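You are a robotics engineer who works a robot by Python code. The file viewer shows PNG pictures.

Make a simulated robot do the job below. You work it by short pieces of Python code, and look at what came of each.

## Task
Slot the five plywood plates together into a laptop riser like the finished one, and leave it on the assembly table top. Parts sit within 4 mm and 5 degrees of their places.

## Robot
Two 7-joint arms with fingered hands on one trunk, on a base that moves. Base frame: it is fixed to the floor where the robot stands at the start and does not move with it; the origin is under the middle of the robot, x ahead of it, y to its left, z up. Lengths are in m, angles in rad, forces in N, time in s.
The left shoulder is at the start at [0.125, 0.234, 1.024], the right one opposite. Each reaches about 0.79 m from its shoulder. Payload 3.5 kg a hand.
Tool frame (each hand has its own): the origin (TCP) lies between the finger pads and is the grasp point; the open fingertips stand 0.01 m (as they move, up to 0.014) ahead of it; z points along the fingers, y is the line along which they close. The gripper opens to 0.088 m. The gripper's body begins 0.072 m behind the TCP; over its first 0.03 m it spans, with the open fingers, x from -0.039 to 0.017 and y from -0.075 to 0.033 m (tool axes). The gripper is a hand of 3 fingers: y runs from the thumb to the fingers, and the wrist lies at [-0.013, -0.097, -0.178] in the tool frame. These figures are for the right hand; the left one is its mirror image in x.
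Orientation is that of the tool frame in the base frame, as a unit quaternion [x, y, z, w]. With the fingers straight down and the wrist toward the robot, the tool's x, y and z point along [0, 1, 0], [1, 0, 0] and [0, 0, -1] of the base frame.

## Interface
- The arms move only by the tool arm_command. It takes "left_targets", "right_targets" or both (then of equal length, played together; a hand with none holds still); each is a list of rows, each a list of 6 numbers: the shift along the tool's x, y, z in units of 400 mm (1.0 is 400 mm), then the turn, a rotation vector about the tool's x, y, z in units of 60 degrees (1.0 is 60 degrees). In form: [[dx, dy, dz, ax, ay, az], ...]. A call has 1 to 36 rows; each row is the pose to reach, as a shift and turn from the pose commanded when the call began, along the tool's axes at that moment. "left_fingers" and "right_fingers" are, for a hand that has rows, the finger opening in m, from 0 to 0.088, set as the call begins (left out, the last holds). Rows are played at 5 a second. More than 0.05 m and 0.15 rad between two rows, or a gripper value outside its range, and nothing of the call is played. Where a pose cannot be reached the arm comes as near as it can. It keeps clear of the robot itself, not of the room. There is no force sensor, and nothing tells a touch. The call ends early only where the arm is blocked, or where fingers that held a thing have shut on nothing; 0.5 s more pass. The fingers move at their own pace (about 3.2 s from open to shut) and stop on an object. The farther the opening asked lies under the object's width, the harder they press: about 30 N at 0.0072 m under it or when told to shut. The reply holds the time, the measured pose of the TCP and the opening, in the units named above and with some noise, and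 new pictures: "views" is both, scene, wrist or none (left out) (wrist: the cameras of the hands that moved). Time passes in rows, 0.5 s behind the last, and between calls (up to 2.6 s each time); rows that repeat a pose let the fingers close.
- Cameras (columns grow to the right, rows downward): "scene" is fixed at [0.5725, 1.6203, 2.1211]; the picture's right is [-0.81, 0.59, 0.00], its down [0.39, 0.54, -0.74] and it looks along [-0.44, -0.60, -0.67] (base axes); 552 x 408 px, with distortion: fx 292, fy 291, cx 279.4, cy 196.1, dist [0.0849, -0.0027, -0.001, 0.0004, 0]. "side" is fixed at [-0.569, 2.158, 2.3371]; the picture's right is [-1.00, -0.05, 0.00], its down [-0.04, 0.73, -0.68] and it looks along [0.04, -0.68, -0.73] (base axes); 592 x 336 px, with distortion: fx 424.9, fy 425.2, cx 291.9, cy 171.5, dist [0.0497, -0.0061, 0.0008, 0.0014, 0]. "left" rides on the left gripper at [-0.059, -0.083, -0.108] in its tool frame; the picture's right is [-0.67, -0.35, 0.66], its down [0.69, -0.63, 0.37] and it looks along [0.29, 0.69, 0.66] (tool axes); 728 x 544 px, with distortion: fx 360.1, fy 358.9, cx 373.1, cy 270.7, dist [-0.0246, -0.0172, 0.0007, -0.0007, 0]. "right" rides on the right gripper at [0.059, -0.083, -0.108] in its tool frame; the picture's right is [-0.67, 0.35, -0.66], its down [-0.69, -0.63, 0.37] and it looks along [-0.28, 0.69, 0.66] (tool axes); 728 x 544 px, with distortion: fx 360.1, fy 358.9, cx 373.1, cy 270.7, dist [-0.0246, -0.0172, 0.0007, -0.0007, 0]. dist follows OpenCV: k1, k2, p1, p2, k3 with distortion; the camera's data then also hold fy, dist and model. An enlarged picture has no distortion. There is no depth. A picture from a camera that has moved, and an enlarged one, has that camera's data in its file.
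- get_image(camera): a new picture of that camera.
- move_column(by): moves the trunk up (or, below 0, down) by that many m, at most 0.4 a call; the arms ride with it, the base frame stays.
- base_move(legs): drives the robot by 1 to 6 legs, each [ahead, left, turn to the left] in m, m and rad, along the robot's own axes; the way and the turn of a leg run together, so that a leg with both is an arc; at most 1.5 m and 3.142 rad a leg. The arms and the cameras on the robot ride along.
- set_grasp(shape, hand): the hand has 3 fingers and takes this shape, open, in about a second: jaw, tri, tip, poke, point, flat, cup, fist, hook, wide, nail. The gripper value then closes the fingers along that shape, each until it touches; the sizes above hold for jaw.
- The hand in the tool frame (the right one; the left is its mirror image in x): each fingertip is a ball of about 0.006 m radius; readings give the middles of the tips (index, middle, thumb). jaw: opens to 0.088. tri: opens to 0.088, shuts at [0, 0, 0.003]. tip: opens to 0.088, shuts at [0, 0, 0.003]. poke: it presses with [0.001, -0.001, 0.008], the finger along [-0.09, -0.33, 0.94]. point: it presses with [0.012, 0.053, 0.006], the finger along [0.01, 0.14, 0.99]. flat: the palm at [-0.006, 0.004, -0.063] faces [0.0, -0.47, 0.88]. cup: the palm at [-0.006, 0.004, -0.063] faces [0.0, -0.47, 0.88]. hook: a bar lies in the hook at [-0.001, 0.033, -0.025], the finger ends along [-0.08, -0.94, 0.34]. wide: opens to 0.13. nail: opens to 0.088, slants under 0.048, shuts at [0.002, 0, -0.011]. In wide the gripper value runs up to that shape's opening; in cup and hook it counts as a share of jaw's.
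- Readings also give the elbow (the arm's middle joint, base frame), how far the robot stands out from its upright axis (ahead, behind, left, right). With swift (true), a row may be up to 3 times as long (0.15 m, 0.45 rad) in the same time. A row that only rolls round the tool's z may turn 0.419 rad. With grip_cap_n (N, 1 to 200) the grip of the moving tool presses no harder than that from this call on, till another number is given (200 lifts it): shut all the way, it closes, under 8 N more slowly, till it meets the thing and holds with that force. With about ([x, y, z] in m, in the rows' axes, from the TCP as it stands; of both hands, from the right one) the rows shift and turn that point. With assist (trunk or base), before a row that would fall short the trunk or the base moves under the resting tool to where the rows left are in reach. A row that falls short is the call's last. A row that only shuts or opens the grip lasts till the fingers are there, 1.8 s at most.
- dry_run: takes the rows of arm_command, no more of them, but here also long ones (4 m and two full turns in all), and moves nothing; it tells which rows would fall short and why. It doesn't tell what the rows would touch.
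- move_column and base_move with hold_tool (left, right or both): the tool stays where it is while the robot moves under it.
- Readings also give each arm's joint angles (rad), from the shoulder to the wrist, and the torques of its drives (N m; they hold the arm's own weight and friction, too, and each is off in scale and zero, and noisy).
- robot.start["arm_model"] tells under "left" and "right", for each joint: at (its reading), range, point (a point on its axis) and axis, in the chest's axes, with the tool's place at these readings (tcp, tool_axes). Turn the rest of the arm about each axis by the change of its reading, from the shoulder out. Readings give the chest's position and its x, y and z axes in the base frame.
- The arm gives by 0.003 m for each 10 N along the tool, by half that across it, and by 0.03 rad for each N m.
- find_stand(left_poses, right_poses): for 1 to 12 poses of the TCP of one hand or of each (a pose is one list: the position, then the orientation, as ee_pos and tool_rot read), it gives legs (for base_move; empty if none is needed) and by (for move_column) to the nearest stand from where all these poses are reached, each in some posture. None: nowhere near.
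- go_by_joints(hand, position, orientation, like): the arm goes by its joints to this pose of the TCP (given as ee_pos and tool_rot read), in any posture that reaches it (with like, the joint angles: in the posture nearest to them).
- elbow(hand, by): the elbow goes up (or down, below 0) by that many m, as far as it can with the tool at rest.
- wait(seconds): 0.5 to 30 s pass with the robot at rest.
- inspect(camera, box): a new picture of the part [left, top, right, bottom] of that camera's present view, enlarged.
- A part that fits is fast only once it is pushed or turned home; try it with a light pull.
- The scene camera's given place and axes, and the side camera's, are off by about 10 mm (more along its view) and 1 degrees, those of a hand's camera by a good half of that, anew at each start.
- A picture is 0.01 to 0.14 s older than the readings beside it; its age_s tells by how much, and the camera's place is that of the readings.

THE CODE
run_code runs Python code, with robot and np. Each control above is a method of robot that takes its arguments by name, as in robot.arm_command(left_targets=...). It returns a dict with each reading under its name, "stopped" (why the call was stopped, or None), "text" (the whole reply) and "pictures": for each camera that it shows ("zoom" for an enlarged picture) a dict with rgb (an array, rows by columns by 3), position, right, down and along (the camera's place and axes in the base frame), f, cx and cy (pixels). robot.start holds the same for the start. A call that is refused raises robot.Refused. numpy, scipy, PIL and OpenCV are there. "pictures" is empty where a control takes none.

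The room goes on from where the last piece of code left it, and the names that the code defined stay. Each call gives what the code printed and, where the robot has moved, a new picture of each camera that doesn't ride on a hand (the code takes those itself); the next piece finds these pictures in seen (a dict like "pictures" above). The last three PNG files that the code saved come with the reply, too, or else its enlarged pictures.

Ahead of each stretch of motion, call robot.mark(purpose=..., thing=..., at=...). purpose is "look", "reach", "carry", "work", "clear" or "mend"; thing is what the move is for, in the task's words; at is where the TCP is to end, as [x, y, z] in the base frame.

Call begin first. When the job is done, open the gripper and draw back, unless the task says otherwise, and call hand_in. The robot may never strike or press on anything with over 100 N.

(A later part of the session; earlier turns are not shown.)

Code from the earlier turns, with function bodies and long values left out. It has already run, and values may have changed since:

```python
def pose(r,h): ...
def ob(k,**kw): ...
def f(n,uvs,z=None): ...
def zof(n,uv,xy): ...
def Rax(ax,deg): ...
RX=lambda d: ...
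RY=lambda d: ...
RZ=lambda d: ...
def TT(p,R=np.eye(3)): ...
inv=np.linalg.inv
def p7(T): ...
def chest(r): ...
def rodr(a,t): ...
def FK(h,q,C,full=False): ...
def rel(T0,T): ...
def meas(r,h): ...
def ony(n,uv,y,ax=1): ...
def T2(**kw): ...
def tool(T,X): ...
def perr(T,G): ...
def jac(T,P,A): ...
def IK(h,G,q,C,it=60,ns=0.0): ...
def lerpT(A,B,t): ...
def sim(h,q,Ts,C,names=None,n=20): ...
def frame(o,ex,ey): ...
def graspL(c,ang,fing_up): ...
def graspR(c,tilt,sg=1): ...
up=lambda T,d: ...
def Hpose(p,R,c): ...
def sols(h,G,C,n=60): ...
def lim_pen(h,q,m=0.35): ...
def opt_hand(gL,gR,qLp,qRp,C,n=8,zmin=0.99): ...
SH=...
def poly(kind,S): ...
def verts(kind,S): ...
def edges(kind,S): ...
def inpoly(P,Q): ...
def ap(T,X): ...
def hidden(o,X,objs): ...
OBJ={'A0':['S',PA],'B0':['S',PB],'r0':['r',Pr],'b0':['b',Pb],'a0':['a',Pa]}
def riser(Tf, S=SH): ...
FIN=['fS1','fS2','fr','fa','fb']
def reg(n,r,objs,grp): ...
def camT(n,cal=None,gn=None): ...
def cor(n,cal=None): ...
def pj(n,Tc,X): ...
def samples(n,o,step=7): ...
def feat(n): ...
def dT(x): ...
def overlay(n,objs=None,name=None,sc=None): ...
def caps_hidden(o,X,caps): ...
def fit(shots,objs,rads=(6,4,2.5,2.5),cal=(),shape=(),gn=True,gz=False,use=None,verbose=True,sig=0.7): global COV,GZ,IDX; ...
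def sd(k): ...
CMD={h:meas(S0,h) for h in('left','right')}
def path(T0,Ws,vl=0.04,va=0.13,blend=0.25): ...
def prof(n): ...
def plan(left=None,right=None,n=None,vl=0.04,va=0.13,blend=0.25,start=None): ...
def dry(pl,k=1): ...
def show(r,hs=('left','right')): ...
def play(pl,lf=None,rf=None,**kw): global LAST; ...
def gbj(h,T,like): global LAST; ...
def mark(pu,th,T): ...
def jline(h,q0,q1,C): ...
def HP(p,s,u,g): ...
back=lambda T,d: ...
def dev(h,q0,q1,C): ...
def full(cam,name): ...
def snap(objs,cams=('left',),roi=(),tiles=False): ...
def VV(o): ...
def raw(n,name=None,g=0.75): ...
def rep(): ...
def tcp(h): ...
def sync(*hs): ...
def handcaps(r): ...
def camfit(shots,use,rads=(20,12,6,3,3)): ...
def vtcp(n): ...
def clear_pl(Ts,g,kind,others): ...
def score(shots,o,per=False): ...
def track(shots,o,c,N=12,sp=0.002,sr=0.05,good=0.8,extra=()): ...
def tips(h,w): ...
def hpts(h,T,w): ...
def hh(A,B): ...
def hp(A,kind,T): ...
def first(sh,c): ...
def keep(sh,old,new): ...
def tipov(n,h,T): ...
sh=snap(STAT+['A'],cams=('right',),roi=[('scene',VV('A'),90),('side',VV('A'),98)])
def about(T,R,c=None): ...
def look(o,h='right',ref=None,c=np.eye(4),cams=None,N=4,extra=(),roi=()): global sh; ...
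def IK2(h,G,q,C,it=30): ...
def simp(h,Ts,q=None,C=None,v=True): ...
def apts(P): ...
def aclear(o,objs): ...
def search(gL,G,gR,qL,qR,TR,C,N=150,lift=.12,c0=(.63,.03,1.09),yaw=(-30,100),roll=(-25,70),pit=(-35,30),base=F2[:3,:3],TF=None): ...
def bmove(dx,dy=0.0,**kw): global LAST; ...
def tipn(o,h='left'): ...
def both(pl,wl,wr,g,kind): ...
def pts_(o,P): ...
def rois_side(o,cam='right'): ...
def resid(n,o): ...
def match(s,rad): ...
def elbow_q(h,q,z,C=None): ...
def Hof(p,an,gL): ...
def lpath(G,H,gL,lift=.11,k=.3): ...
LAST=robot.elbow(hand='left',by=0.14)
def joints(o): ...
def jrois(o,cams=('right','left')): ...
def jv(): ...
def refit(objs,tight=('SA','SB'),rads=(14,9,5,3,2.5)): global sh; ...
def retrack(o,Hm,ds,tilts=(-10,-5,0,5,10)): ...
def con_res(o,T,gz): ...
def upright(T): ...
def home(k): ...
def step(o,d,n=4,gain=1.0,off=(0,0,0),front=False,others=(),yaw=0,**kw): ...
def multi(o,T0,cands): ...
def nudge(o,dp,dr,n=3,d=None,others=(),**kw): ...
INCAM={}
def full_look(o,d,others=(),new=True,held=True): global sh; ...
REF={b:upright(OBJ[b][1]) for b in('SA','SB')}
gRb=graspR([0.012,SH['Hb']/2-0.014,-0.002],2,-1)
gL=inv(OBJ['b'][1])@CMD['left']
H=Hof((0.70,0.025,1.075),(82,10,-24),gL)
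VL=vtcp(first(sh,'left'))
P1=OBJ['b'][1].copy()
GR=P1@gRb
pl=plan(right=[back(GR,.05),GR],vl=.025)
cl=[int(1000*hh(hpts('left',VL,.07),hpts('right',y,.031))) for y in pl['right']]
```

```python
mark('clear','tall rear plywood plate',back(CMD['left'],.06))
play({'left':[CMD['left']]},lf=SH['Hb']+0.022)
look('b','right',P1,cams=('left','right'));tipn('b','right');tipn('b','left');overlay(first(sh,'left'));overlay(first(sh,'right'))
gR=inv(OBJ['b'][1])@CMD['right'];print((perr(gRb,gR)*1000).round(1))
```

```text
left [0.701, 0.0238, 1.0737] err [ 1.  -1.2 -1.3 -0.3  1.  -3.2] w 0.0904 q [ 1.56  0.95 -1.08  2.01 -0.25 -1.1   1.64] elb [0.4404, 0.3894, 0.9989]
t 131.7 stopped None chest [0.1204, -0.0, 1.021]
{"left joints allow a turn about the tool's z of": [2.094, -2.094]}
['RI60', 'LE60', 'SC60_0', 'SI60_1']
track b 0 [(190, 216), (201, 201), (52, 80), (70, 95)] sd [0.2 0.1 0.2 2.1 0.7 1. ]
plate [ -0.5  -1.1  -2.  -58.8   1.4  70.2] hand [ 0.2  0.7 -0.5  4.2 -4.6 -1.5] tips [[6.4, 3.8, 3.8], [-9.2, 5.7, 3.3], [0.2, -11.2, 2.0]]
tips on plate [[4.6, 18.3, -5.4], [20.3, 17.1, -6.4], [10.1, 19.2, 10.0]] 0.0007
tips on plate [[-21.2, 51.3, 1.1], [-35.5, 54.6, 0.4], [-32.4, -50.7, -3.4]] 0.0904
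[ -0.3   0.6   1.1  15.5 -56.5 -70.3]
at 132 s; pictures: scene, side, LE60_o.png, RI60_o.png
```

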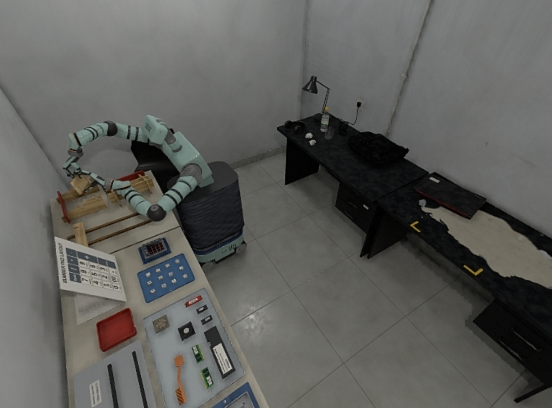

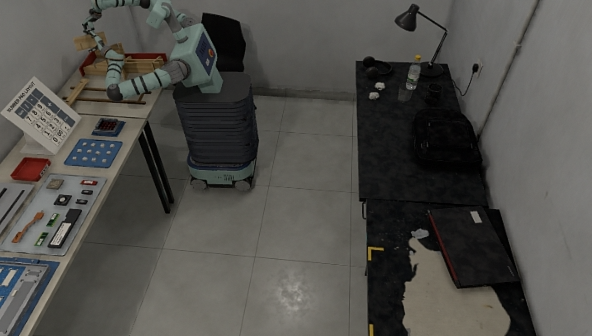

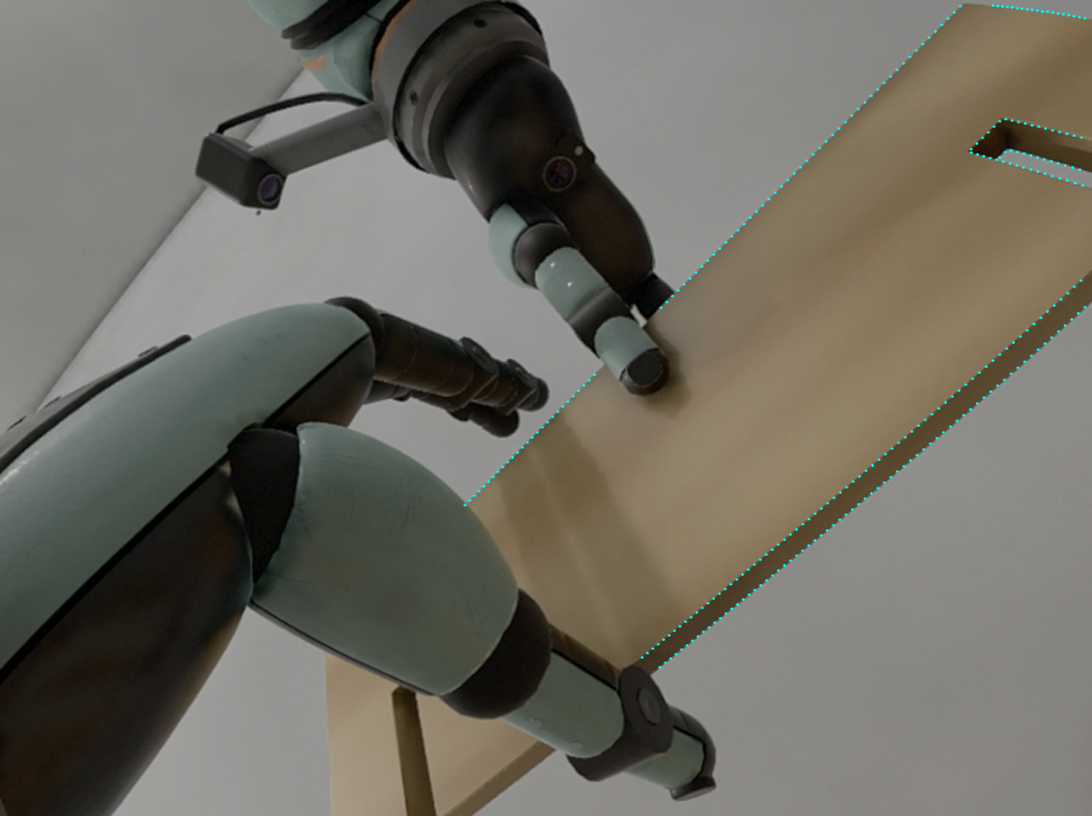

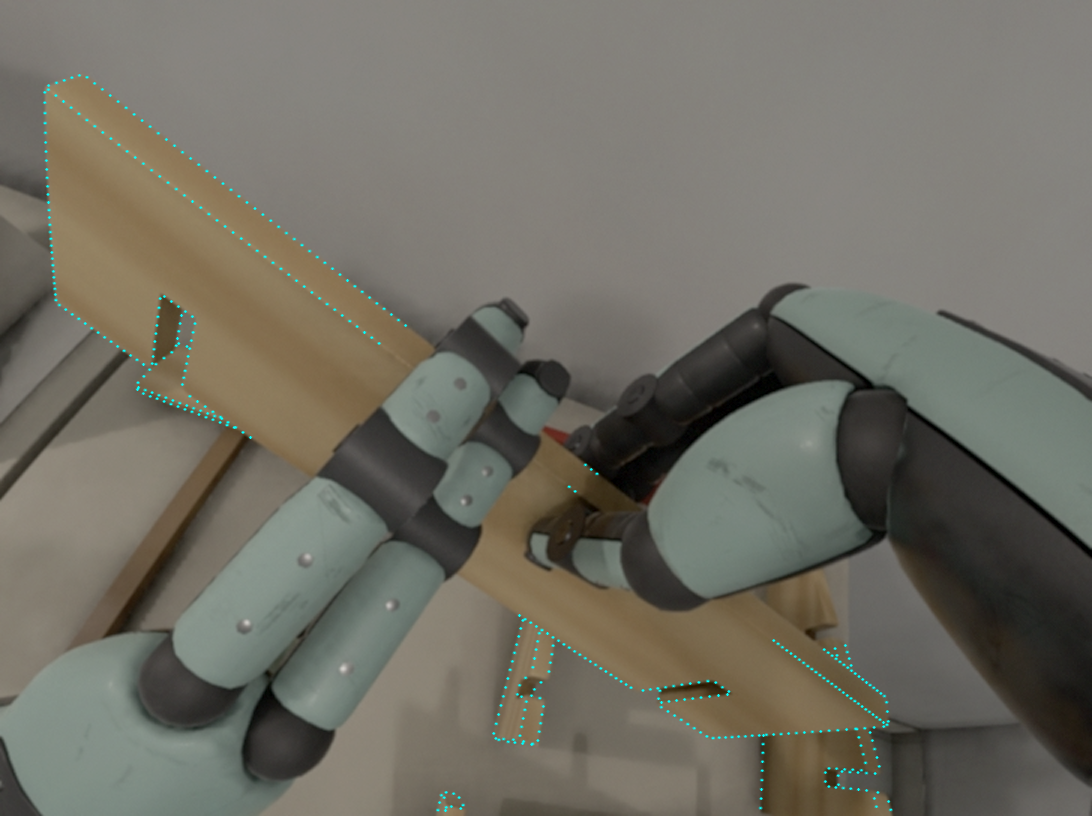

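```python
P2=OBJ['b'][1].copy()
Hmb=home('b')@TT([0,0,0],RY(180));TF=Hmb@gR
Pa=OBJ['a0'][1].copy();print(Pa.round(4))
gLa=graspL([-0.029,0.0005,0.0013],0,False)@TT([0,0,0],RX(-4)@RY(2));Ga=Pa@gLa;print(Ga.round(3))
gRa=graspR([0.014,SH['Ha']/2-0.013,0.002],3)
R1=TT(-0.02*P2[:3,2])@CMD['right'];L1=back(CMD['left'],.045)
def cat(a,b): return {k:a[k]+b[k] for k in a}
L2=TT([0.69,0.15,1.06],lerpT(L1,Ga,.35)[:3,:3])
pl=plan(left=[L1,L2,up(Ga,.085)],right=[R1,up(TF,.15),up(TF,.094)],vl=.03,va=.105)
a=simp('left',pl['left']);b=simp('right',pl['right']);print('arm clear',round(aclear(a,FIN+['SA']),3),round(aclear(b,FIN+['SA','SB']),3))
both(pl,.09,.001,gR,'b');clear_pl(pl['right'],gR,'b',FIN+['SA','SB'])
a2=simp('left',plan(left=[Ga],start={'left':up(Ga,.085)})['left'],a['q'])
Ha_=Hof([.69,.03,1.08],(-21,15,-35),gLa)
a3=simp('left',plan(left=lpath(Ga,Ha_,gLa,.12,.4),start={'left':Ga},vl=.03,va=.11)['left'],a2['q']);print(aclear(a3,FIN+['SA']))
dry(pl)
```

```text
[[ 0.0469 -0.9989 -0.0003  0.8139]
 [ 0.9989  0.0469 -0.      0.1542]
 [ 0.0001 -0.0003  1.      0.817 ]
 [ 0.      0.      0.      1.    ]]
[[ 0.044  0.996  0.072  0.812]
 [ 0.998 -0.047  0.032  0.125]
 [ 0.035  0.07  -0.997  0.818]
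 [ 0.     0.     0.     1.   ]]
l 18 [ 1.82  0.73 -1.18  1.07  1.45 -1.36  1.14] {'err': 0.0, 'step': 0.169, 'ez': 0.997, 'wz': 1.02, 'marg': 1.037, 'q6': 1.1} [0.47 0.31 1.04] [0.7  0.14 1.07]
r 18 [ 2.05  1.2  -1.35  1.77  1.8  -1.53  1.64] {'err': 0.0, 'step': 0.051, 'ez': 1.128, 'wz': 1.162, 'marg': 0.744, 'q6': 1.526} [ 0.4  -0.41  1.13] [ 0.57 -0.18  1.16]
arm clear 0.112 0.146
[14, 26, 51, 70, 90, 115, 142, 165, 183, 182, 177, 173, 169, 165, 162, 163, 165, 167] [5, 29, 48, 34, 20, 17, 41, 63, 81, 96, 105, 92, 80, 69, 59, 53, 52, 53]
clear [82, 84, 88, 92, 94, 94, 84, 75, 70, 67, 68, 66, 61, 52, 41, 28, 19, 16]
minz [181, 179, 178, 178, 178, 179, 179, 180, 181, 182, 183, 181, 176, 168, 155, 142, 132, 129] maxx 0.743 maxy 0.131
l 4 [ 1.69  0.69 -1.23  1.08  1.3  -1.2   1.17] {'err': 0.0, 'step': 0.059, 'ez': 1.002, 'wz': 0.989, 'marg': 1.041, 'q6': 1.205} [0.47 0.31 1.  ] [0.7  0.14 0.99]
l 20 [ 1.92  0.86 -0.96  1.1   2.52 -1.66  2.08] {'err': 0.0, 'step': 0.1, 'ez': 1.007, 'wz': 0.998, 'marg': 0.34, 'q6': 1.205} [0.46 0.33 1.09] [0.68 0.19 1.21]
0.11831946248799352
dry 18 every row is in reach
at 132 s; pictures: scene, side
```

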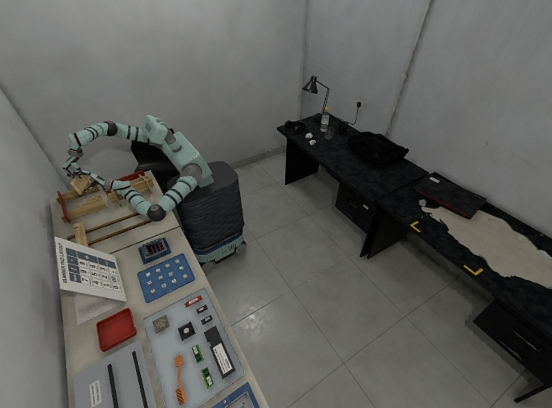

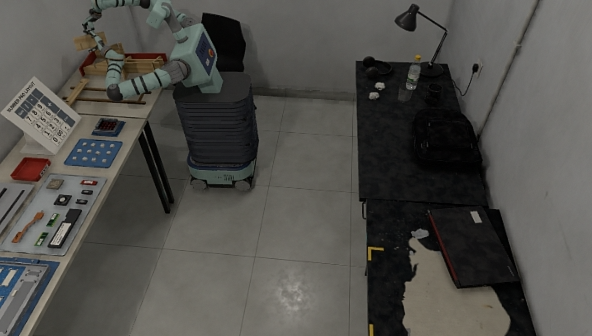

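```python
L1=back(CMD['left'],.055)
L2=TT([0.665,0.15,1.06],lerpT(L1,Ga,.35)[:3,:3])
pl=plan(left=[L1,L2,up(Ga,.085)],right=[R1,up(TF,.145),up(TF,.095)],vl=.03,va=.105)
a=simp('left',pl['left']);b=simp('right',pl['right']);print('arm clear',round(aclear(a,FIN+['SA']),3),round(aclear(b,FIN+['SA','SB']),3))
both(pl,.09,.001,gR,'b');clear_pl(pl['right'],gR,'b',FIN+['SA','SB'])
m=[hp(hpts('left',x,.09),'b',y@inv(gR)) for x,y in zip(pl['left'],pl['right'])];assert min(m[1:])>.02
dry(pl)
mark('carry','tall rear plywood plate',TF)
play(pl)
REF={b:upright(OBJ[b][1]) for b in('SA','SB')} if False else REF
OBJ['b'][1]=CMD['right']@inv(gR)
INCAM.pop('b',None)
J=full_look('b',.095);overlay(first(sh,'right'));jv()
```

```text
l 18 [ 1.8   0.72 -1.15  1.07  1.44 -1.38  1.14] {'err': 0.0, 'step': 0.185, 'ez': 0.997, 'wz': 1.02, 'marg': 1.036, 'q6': 1.1} [0.47 0.31 1.04] [0.7  0.14 1.07]
r 18 [ 2.05  1.2  -1.35  1.77  1.8  -1.53  1.64] {'err': 0.0, 'step': 0.051, 'ez': 1.129, 'wz': 1.163, 'marg': 0.746, 'q6': 1.527} [ 0.4  -0.41  1.13] [ 0.57 -0.18  1.16]
arm clear 0.112 0.146
[14, 27, 53, 66, 84, 107, 131, 155, 174, 184, 177, 171, 167, 163, 161, 162, 166, 167] [5, 30, 56, 51, 40, 32, 41, 59, 77, 90, 103, 102, 86, 72, 60, 53, 52, 53]
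clear [82, 84, 88, 91, 92, 93, 84, 75, 68, 64, 64, 63, 59, 52, 41, 28, 20, 17]
minz [181, 179, 178, 177, 177, 177, 177, 177, 178, 178, 179, 178, 175, 167, 156, 142, 133, 130] maxx 0.743 maxy 0.131
dry 18 every row is in reach
left [0.8141, 0.1239, 0.9051] err [ 2.  -1.4  1.8 -2.1  0.2 -1.1] w 0.0914 q [ 1.79  0.73 -1.13  1.1   1.43 -1.4   1.16] elb [0.474, 0.3058, 1.0433]
right [0.6768, -0.1547, 0.9878] err [ 4.   0.2 -1.2 -0.5 -2.6 -5.4] w 0.001 q [ 2.04  1.2  -1.34  1.78  1.8  -1.54  1.66] elb [0.4026, -0.4086, 1.13]
t 136.4 stopped None chest [0.1214, 0.0001, 1.0231]
{"left joints allow a turn about the tool's z of": [1.047, -1.047], "right joints allow a turn about the tool's z of": [1.571, -1.92]}
['LE61', 'RI61', 'SC61_0', 'SI61_1', 'RI61_2', 'RI61_3']
SA vs ref [-0.2  0.1 -0.   0.2 -0.1  0.8]
SB vs ref [ 0.6 -0.1 -0.   0.1 -0.3  6.3]
b [  1.4   0.1  96.1  28.4 -17.2  33.7] scores [0.88 0.83 0.81] 0 hand [ 1.5  0.5  0.  -0.3  1.  -7.8]
   SA mouth dx -1.1 dy 1.3 | root dx -1.7 dy 0.3 | to go 98.8
   SB mouth dx 4.7 dy 1.6 | root dx 4.1 dy 0.6 | to go 93.4
at 136 s; pictures: scene, side, RI61_o.png, RI61_2_o.png, RI61_3_o.png
```

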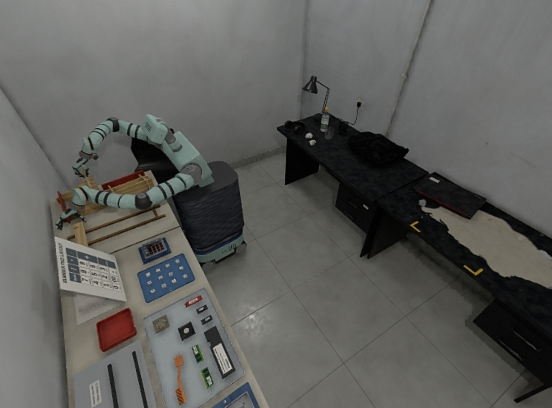

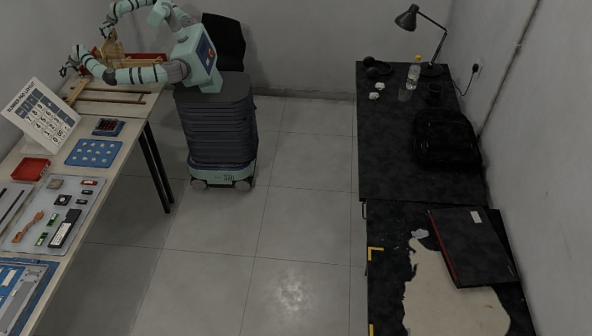

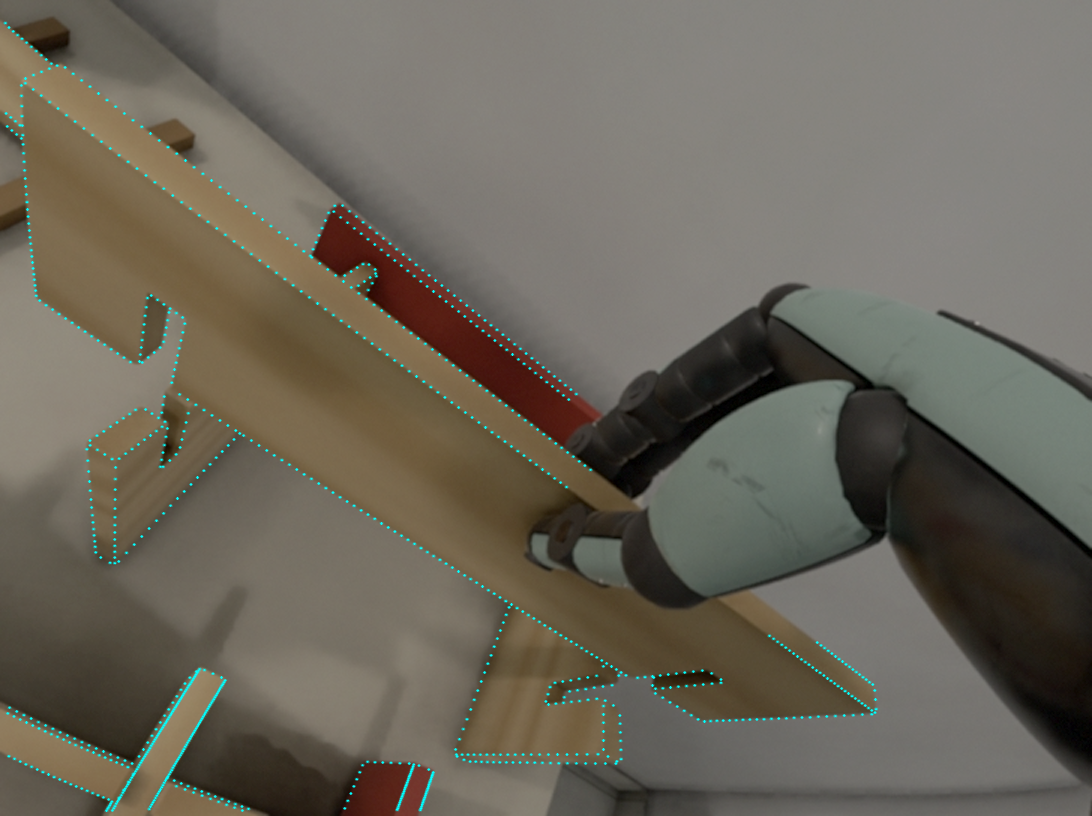

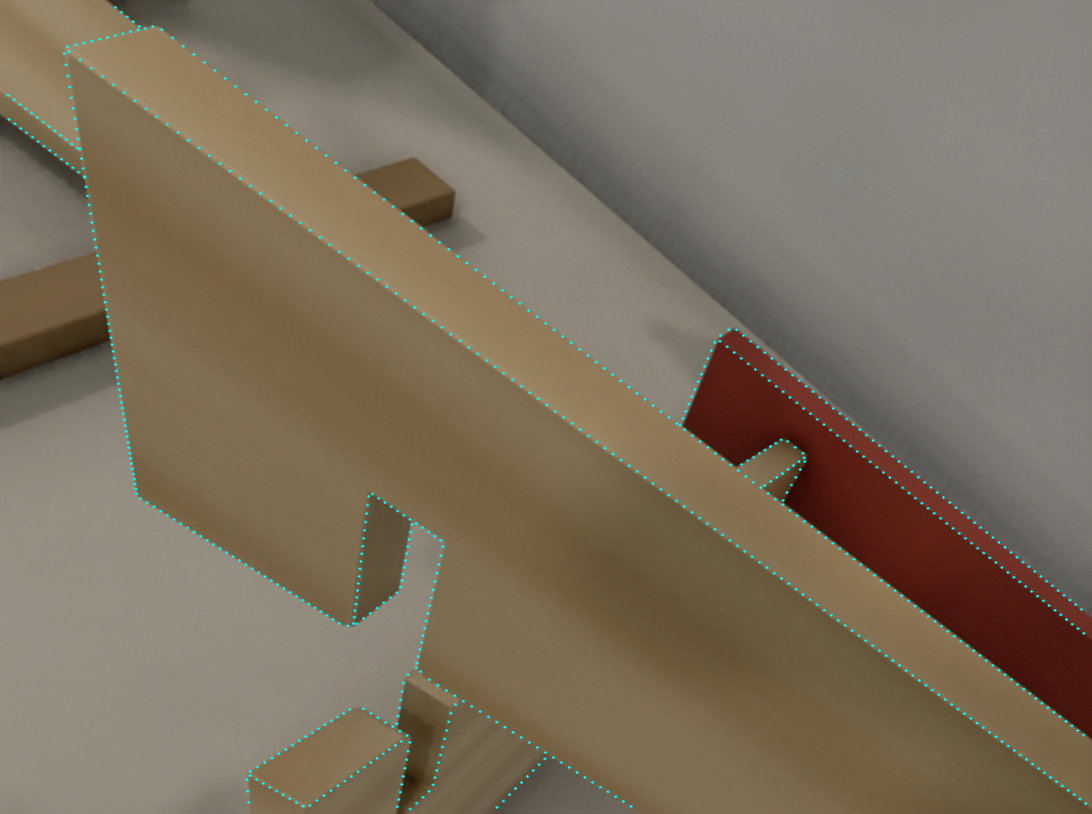

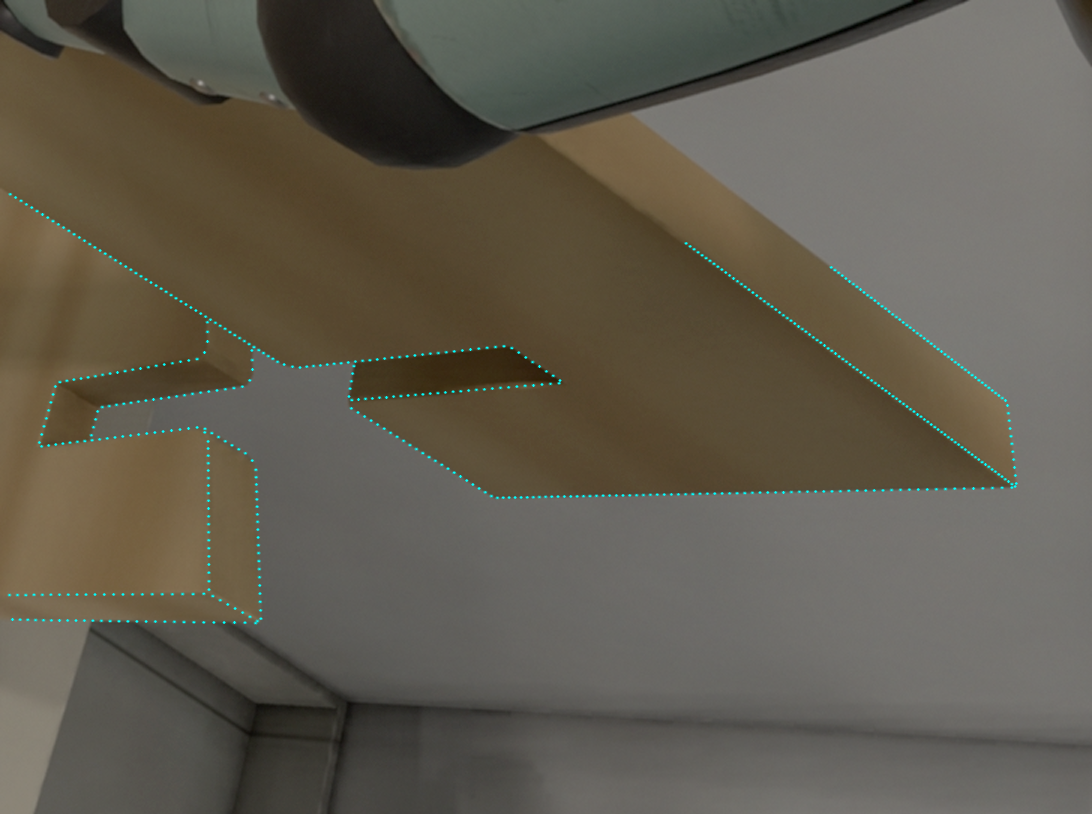

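```python
REF={b:lerpT(REF[b],upright(OBJ[b][1]),.6) for b in('SA','SB')}
J=step('b',.0805,n=4);jv()
```

```text
right [0.6744, -0.1543, 0.9738] err [ 2.8  0.4  0.1  6.1 -0.9  0.9] w 0.001 q [ 2.04  1.18 -1.36  1.78  1.78 -1.56  1.7 ] elb [0.406, -0.4076, 1.1283]
t 137.5 stopped None chest [0.1214, 0.0001, 1.0231]
{"right joints allow a turn about the tool's z of": [1.571, -2.094]}
[15.31, 2.27, 8.55, -2.07, -0.45, -0.01, 0.12] [[4.6, 4.1, 4.2], [-7.8, 5.8, 2.8], [0.2, -11.2, 2.0]]
['LE62', 'RI62', 'SC62_0', 'SI62_1', 'RI62_2', 'RI62_3']
SA vs ref [-0.1 -0.1 -0.1  1.8 -0.9 -0.7]
SB vs ref [ 0.   0.  -0.1  1.8 -0.9  3.4]
b [-0.4  0.3 81.6  5.9 -0.4  7.2] scores [0.88 0.85 0.8 ] 0 hand [ 1.1  0.7  1.1  7.3  2.2 -1.1]
   SA mouth dx -0.9 dy 0.7 | root dx -0.8 dy 0.6 | to go 82.4
   SB mouth dx 0.4 dy 0.9 | root dx 0.4 dy 0.8 | to go 81.2
at 137 s; pictures: scene, side, RI62_o.png, RI62_2_o.png, RI62_3_o.png
```

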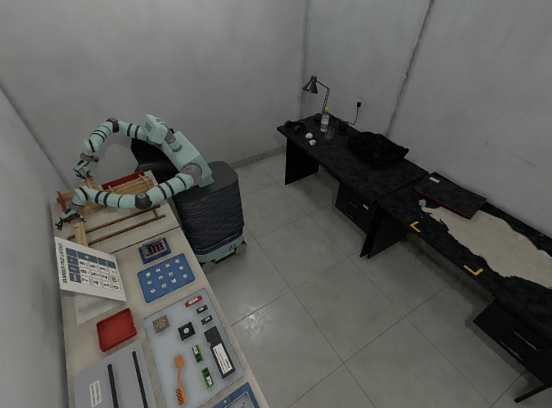

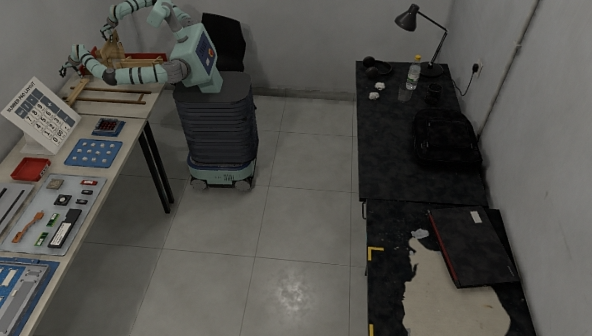

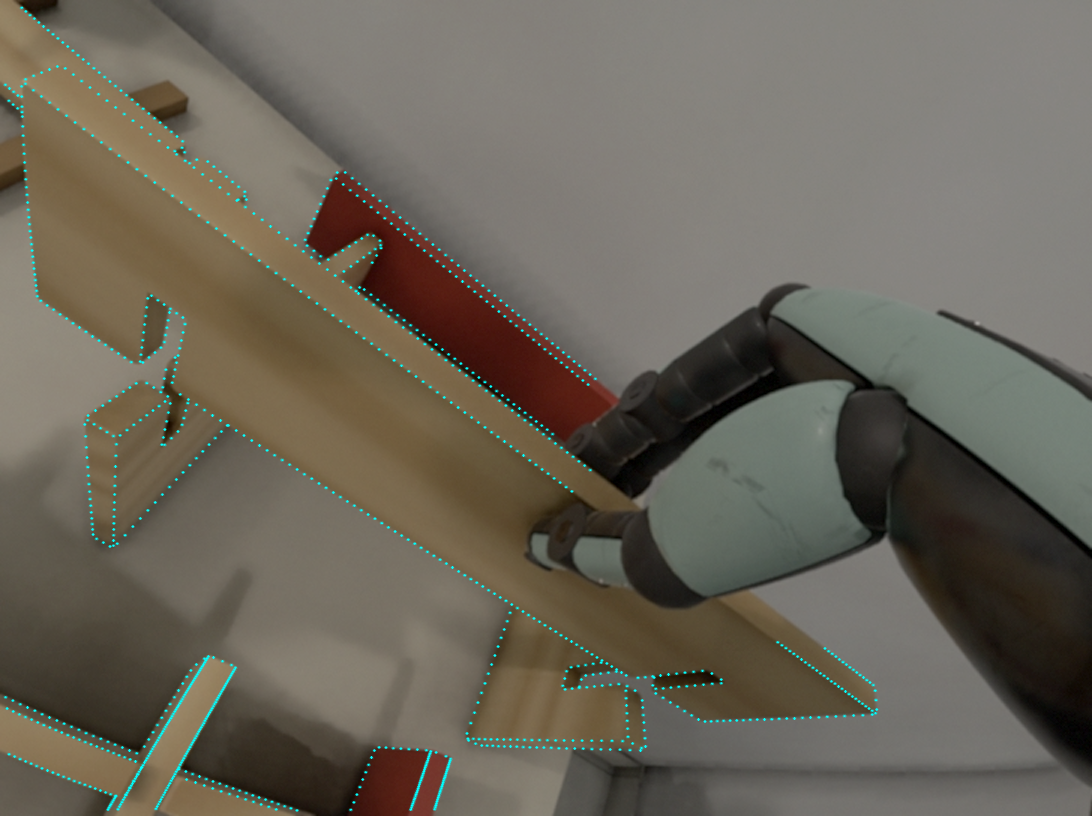

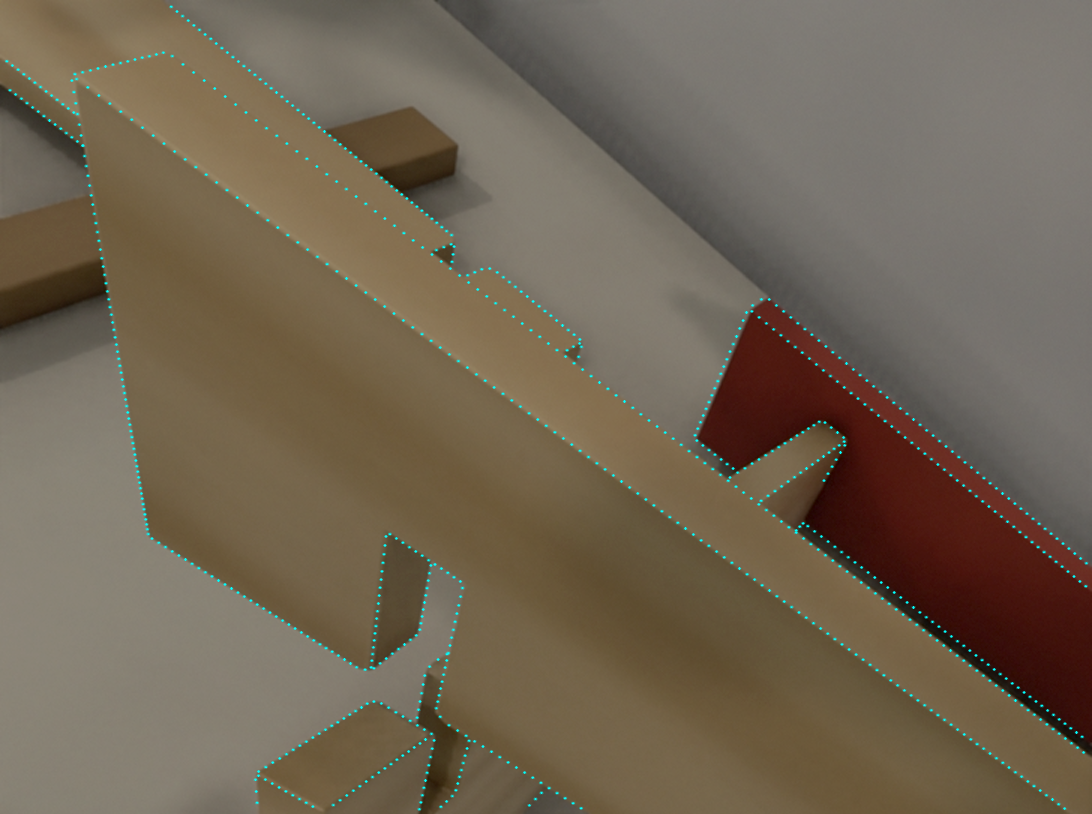

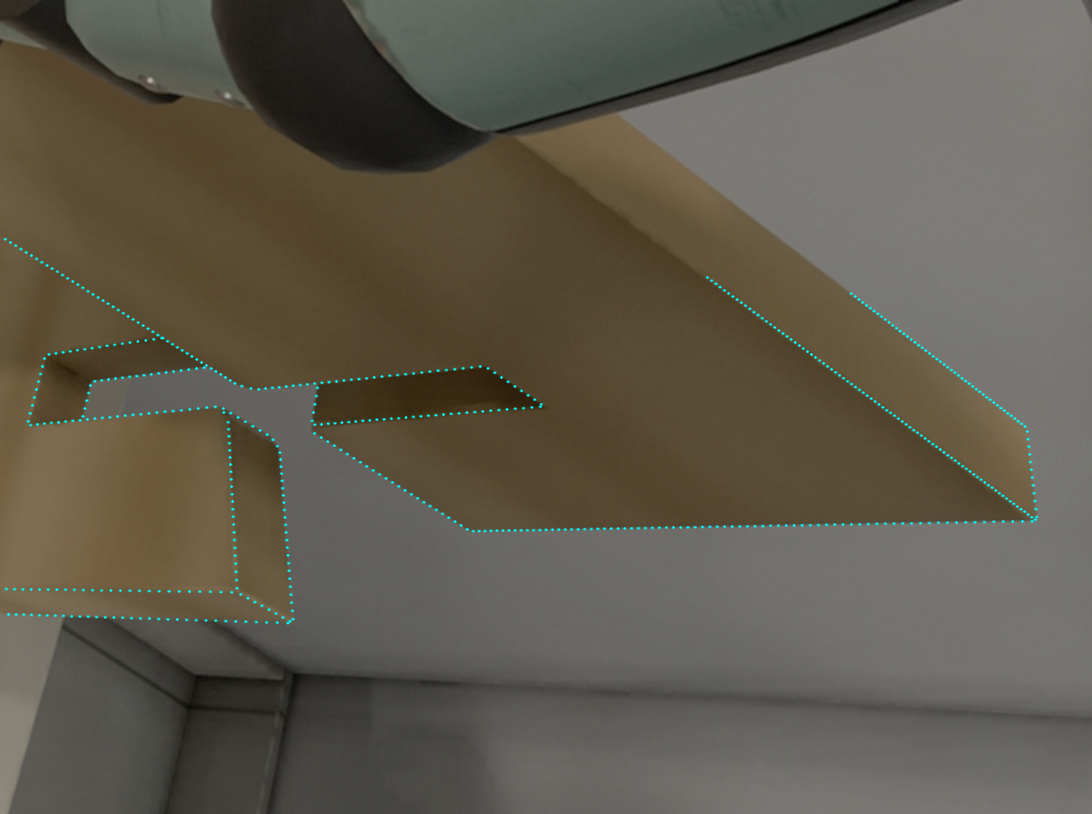

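```python
J=step('b',.045,n=7,gain=.85,off=(0.0002,0,0),front=True);jv()
```

```text
right [0.6758, -0.1549, 0.9366] err [ 3.8  0.1 -0.5  5.2 -6.3 -0.7] w 0.001 q [ 1.97  1.18 -1.38  1.83  1.68 -1.51  1.74] elb [0.4138, -0.4064, 1.1131]
t 139.2 stopped None chest [0.1212, 0.0001, 1.0231]
{"right joints allow a turn about the tool's z of": [1.571, -2.094]}
[15.09, 3.21, 8.7, -2.06, -0.47, 0.06, 0.12] [[4.6, 4.1, 4.2], [-7.8, 5.8, 2.8], [0.2, -11.2, 2.0]]
['LE63', 'RI63', 'SC63_0', 'SI63_1', 'RI63_2', 'RI63_3']
SA vs ref [ 0.3  0.1 -0.1  2.6 -0.4 -2.9]
SB vs ref [-0.1  0.1 -0.1 -1.3 -0.6  5. ]
b [ 0.4  0.9 44.3 17.3  9.4 -2.3] scores [0.84 0.82 0.77] 0 hand [ 1.5  1.1  0.1  7.3 -2.6 -3.9]
   SA mouth dx -0.0 dy 1.4 | root dx 0.3 dy 0.8 | to go 46.0
   SB mouth dx -0.0 dy 1.7 | root dx 0.3 dy 1.0 | to go 42.8
at 139 s; pictures: scene, side, RI63_o.png, RI63_2_o.png, RI63_3_o.png
```

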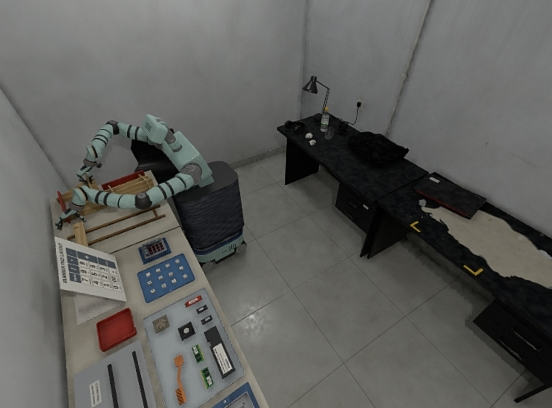

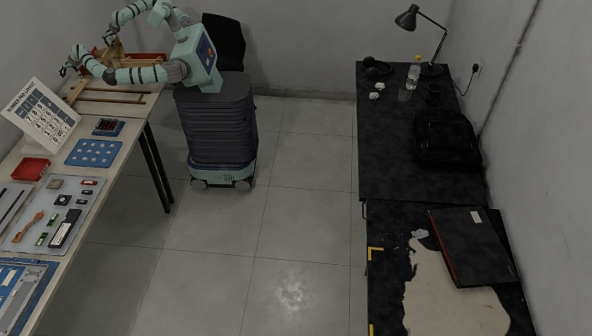

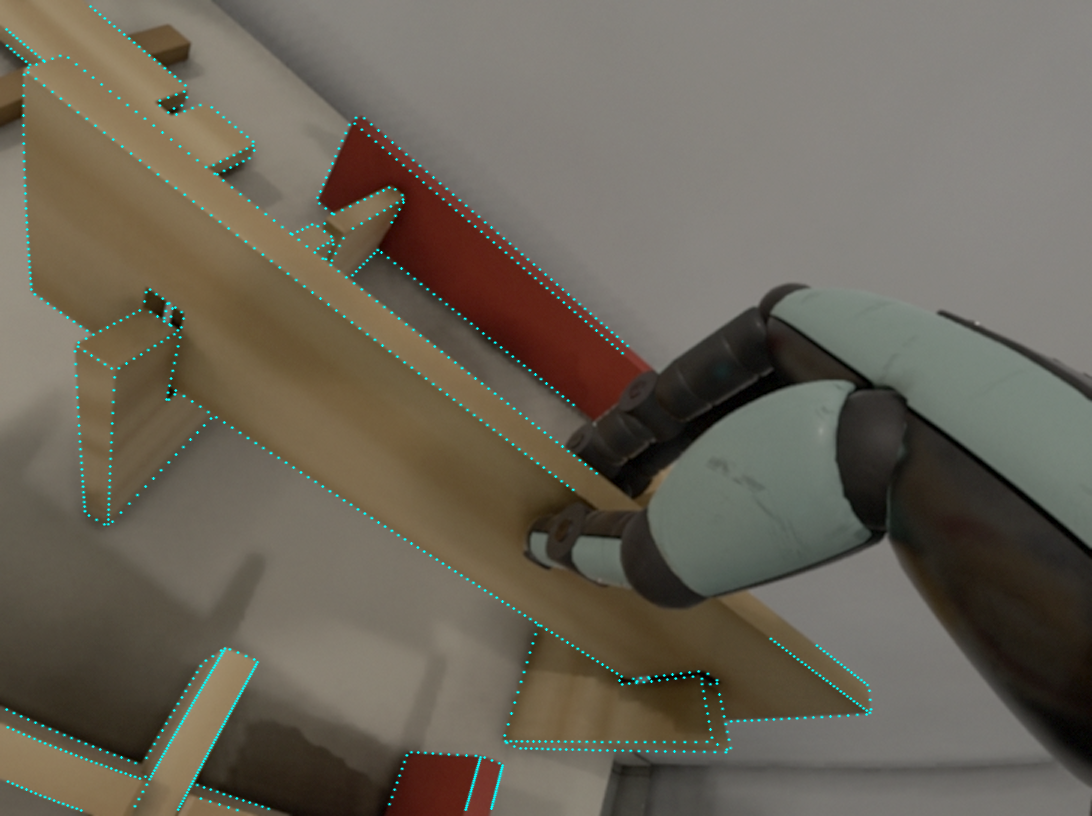

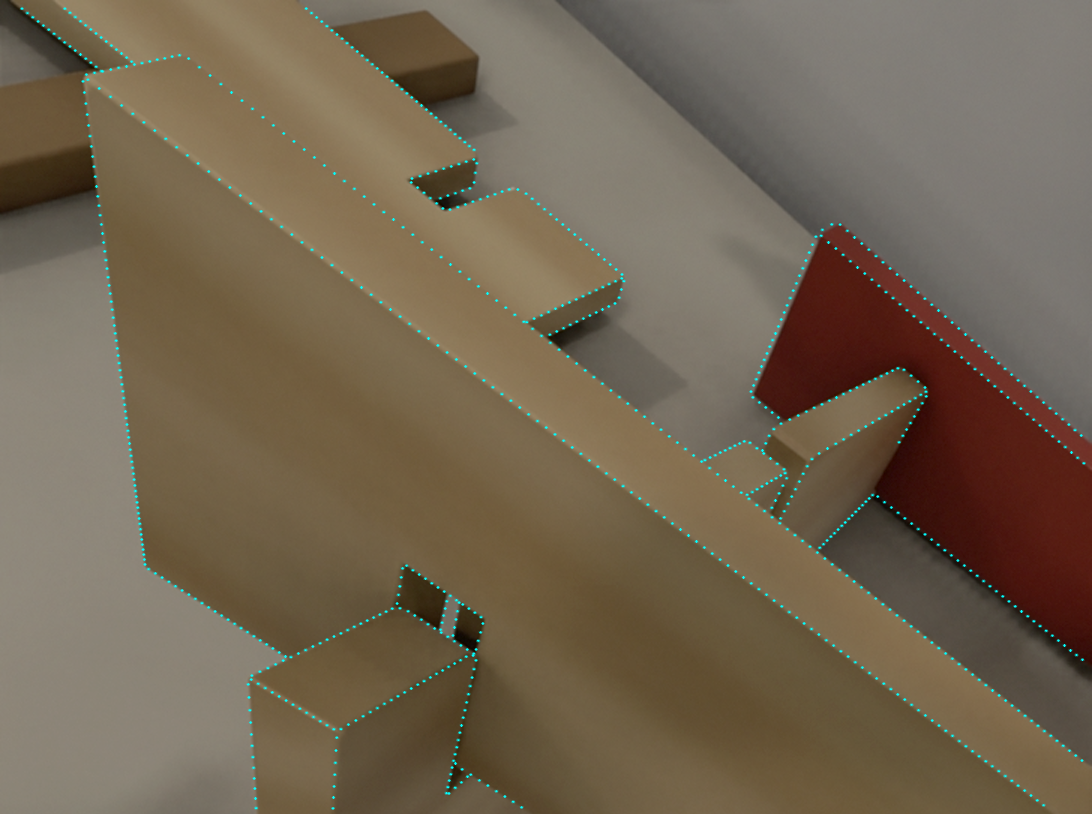

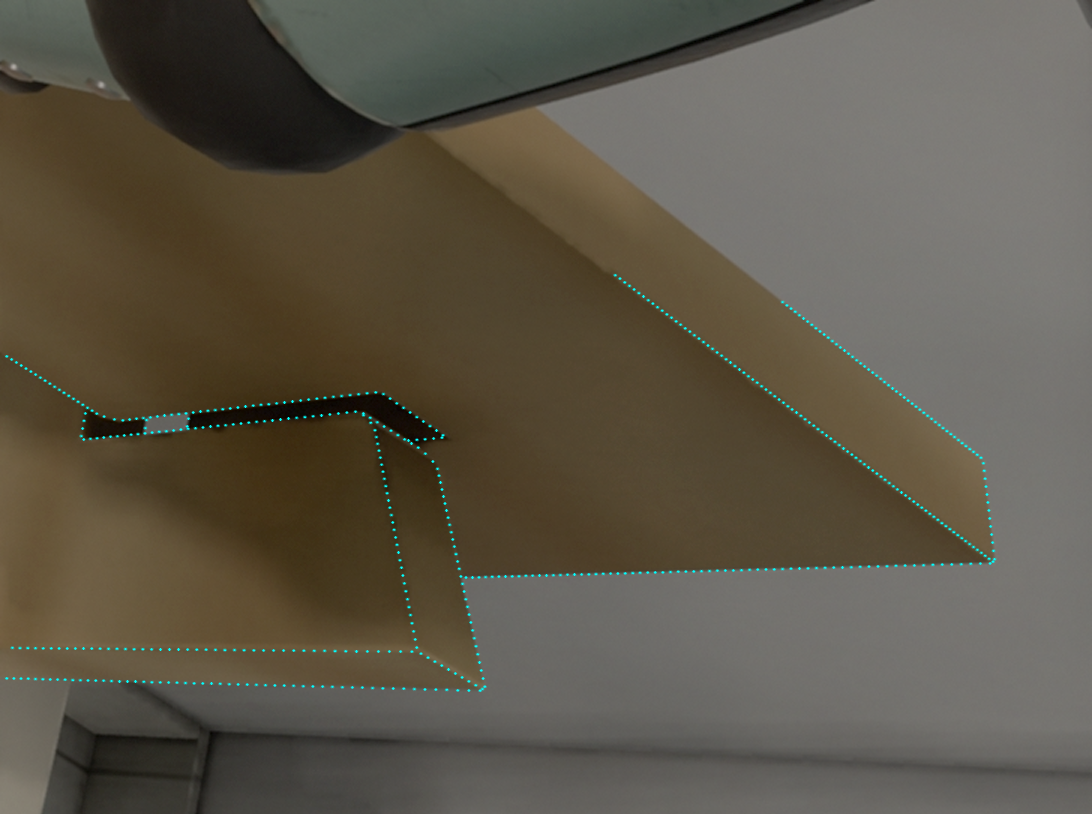

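```python
J=step('b',.038,n=3,gain=1.0,off=(0.0001,-0.0002,0),front=True);jv()
```

```text
right [0.6747, -0.1557, 0.9316] err [ 3.  -0.   0.5  7.9 -4.8  1.6] w 0.0013 q [ 1.96  1.17 -1.39  1.84  1.66 -1.51  1.76] elb [0.4132, -0.4093, 1.1114]
t 140.1 stopped None chest [0.1199, -0.0006, 1.0219]
{"right joints allow a turn about the tool's z of": [1.571, -2.094]}
[12.28, 2.27, 6.48, -2.12, -0.16, -0.13, 0.0] [[4.6, 4.1, 4.2], [-7.8, 5.8, 2.8], [0.9, -11.7, 3.1]]
['LE64', 'RI64', 'SC64_0', 'SI64_1', 'RI64_2', 'RI64_3']
SA vs ref [ 0.2 -0.5 -0.  -4.5 -0.1  3. ]
SB vs ref [ 0.1 -0.3 -0.2 -6.3 -1.3  5.3]
b [  0.5   0.3  39.6 -17.6  -5.8 -26.6] scores [0.81 0.83 0.77] 0 hand [ 1.1  1.6  1.6  7.  -2.4 -2.9]
   SA mouth dx 3.0 dy -0.1 | root dx 2.8 dy 0.4 | to go 38.0
   SB mouth dx -1.8 dy 0.0 | root dx -2.0 dy 0.4 | to go 41.5
at 140 s; pictures: scene, side, RI64_o.png, RI64_2_o.png, RI64_3_o.png
```

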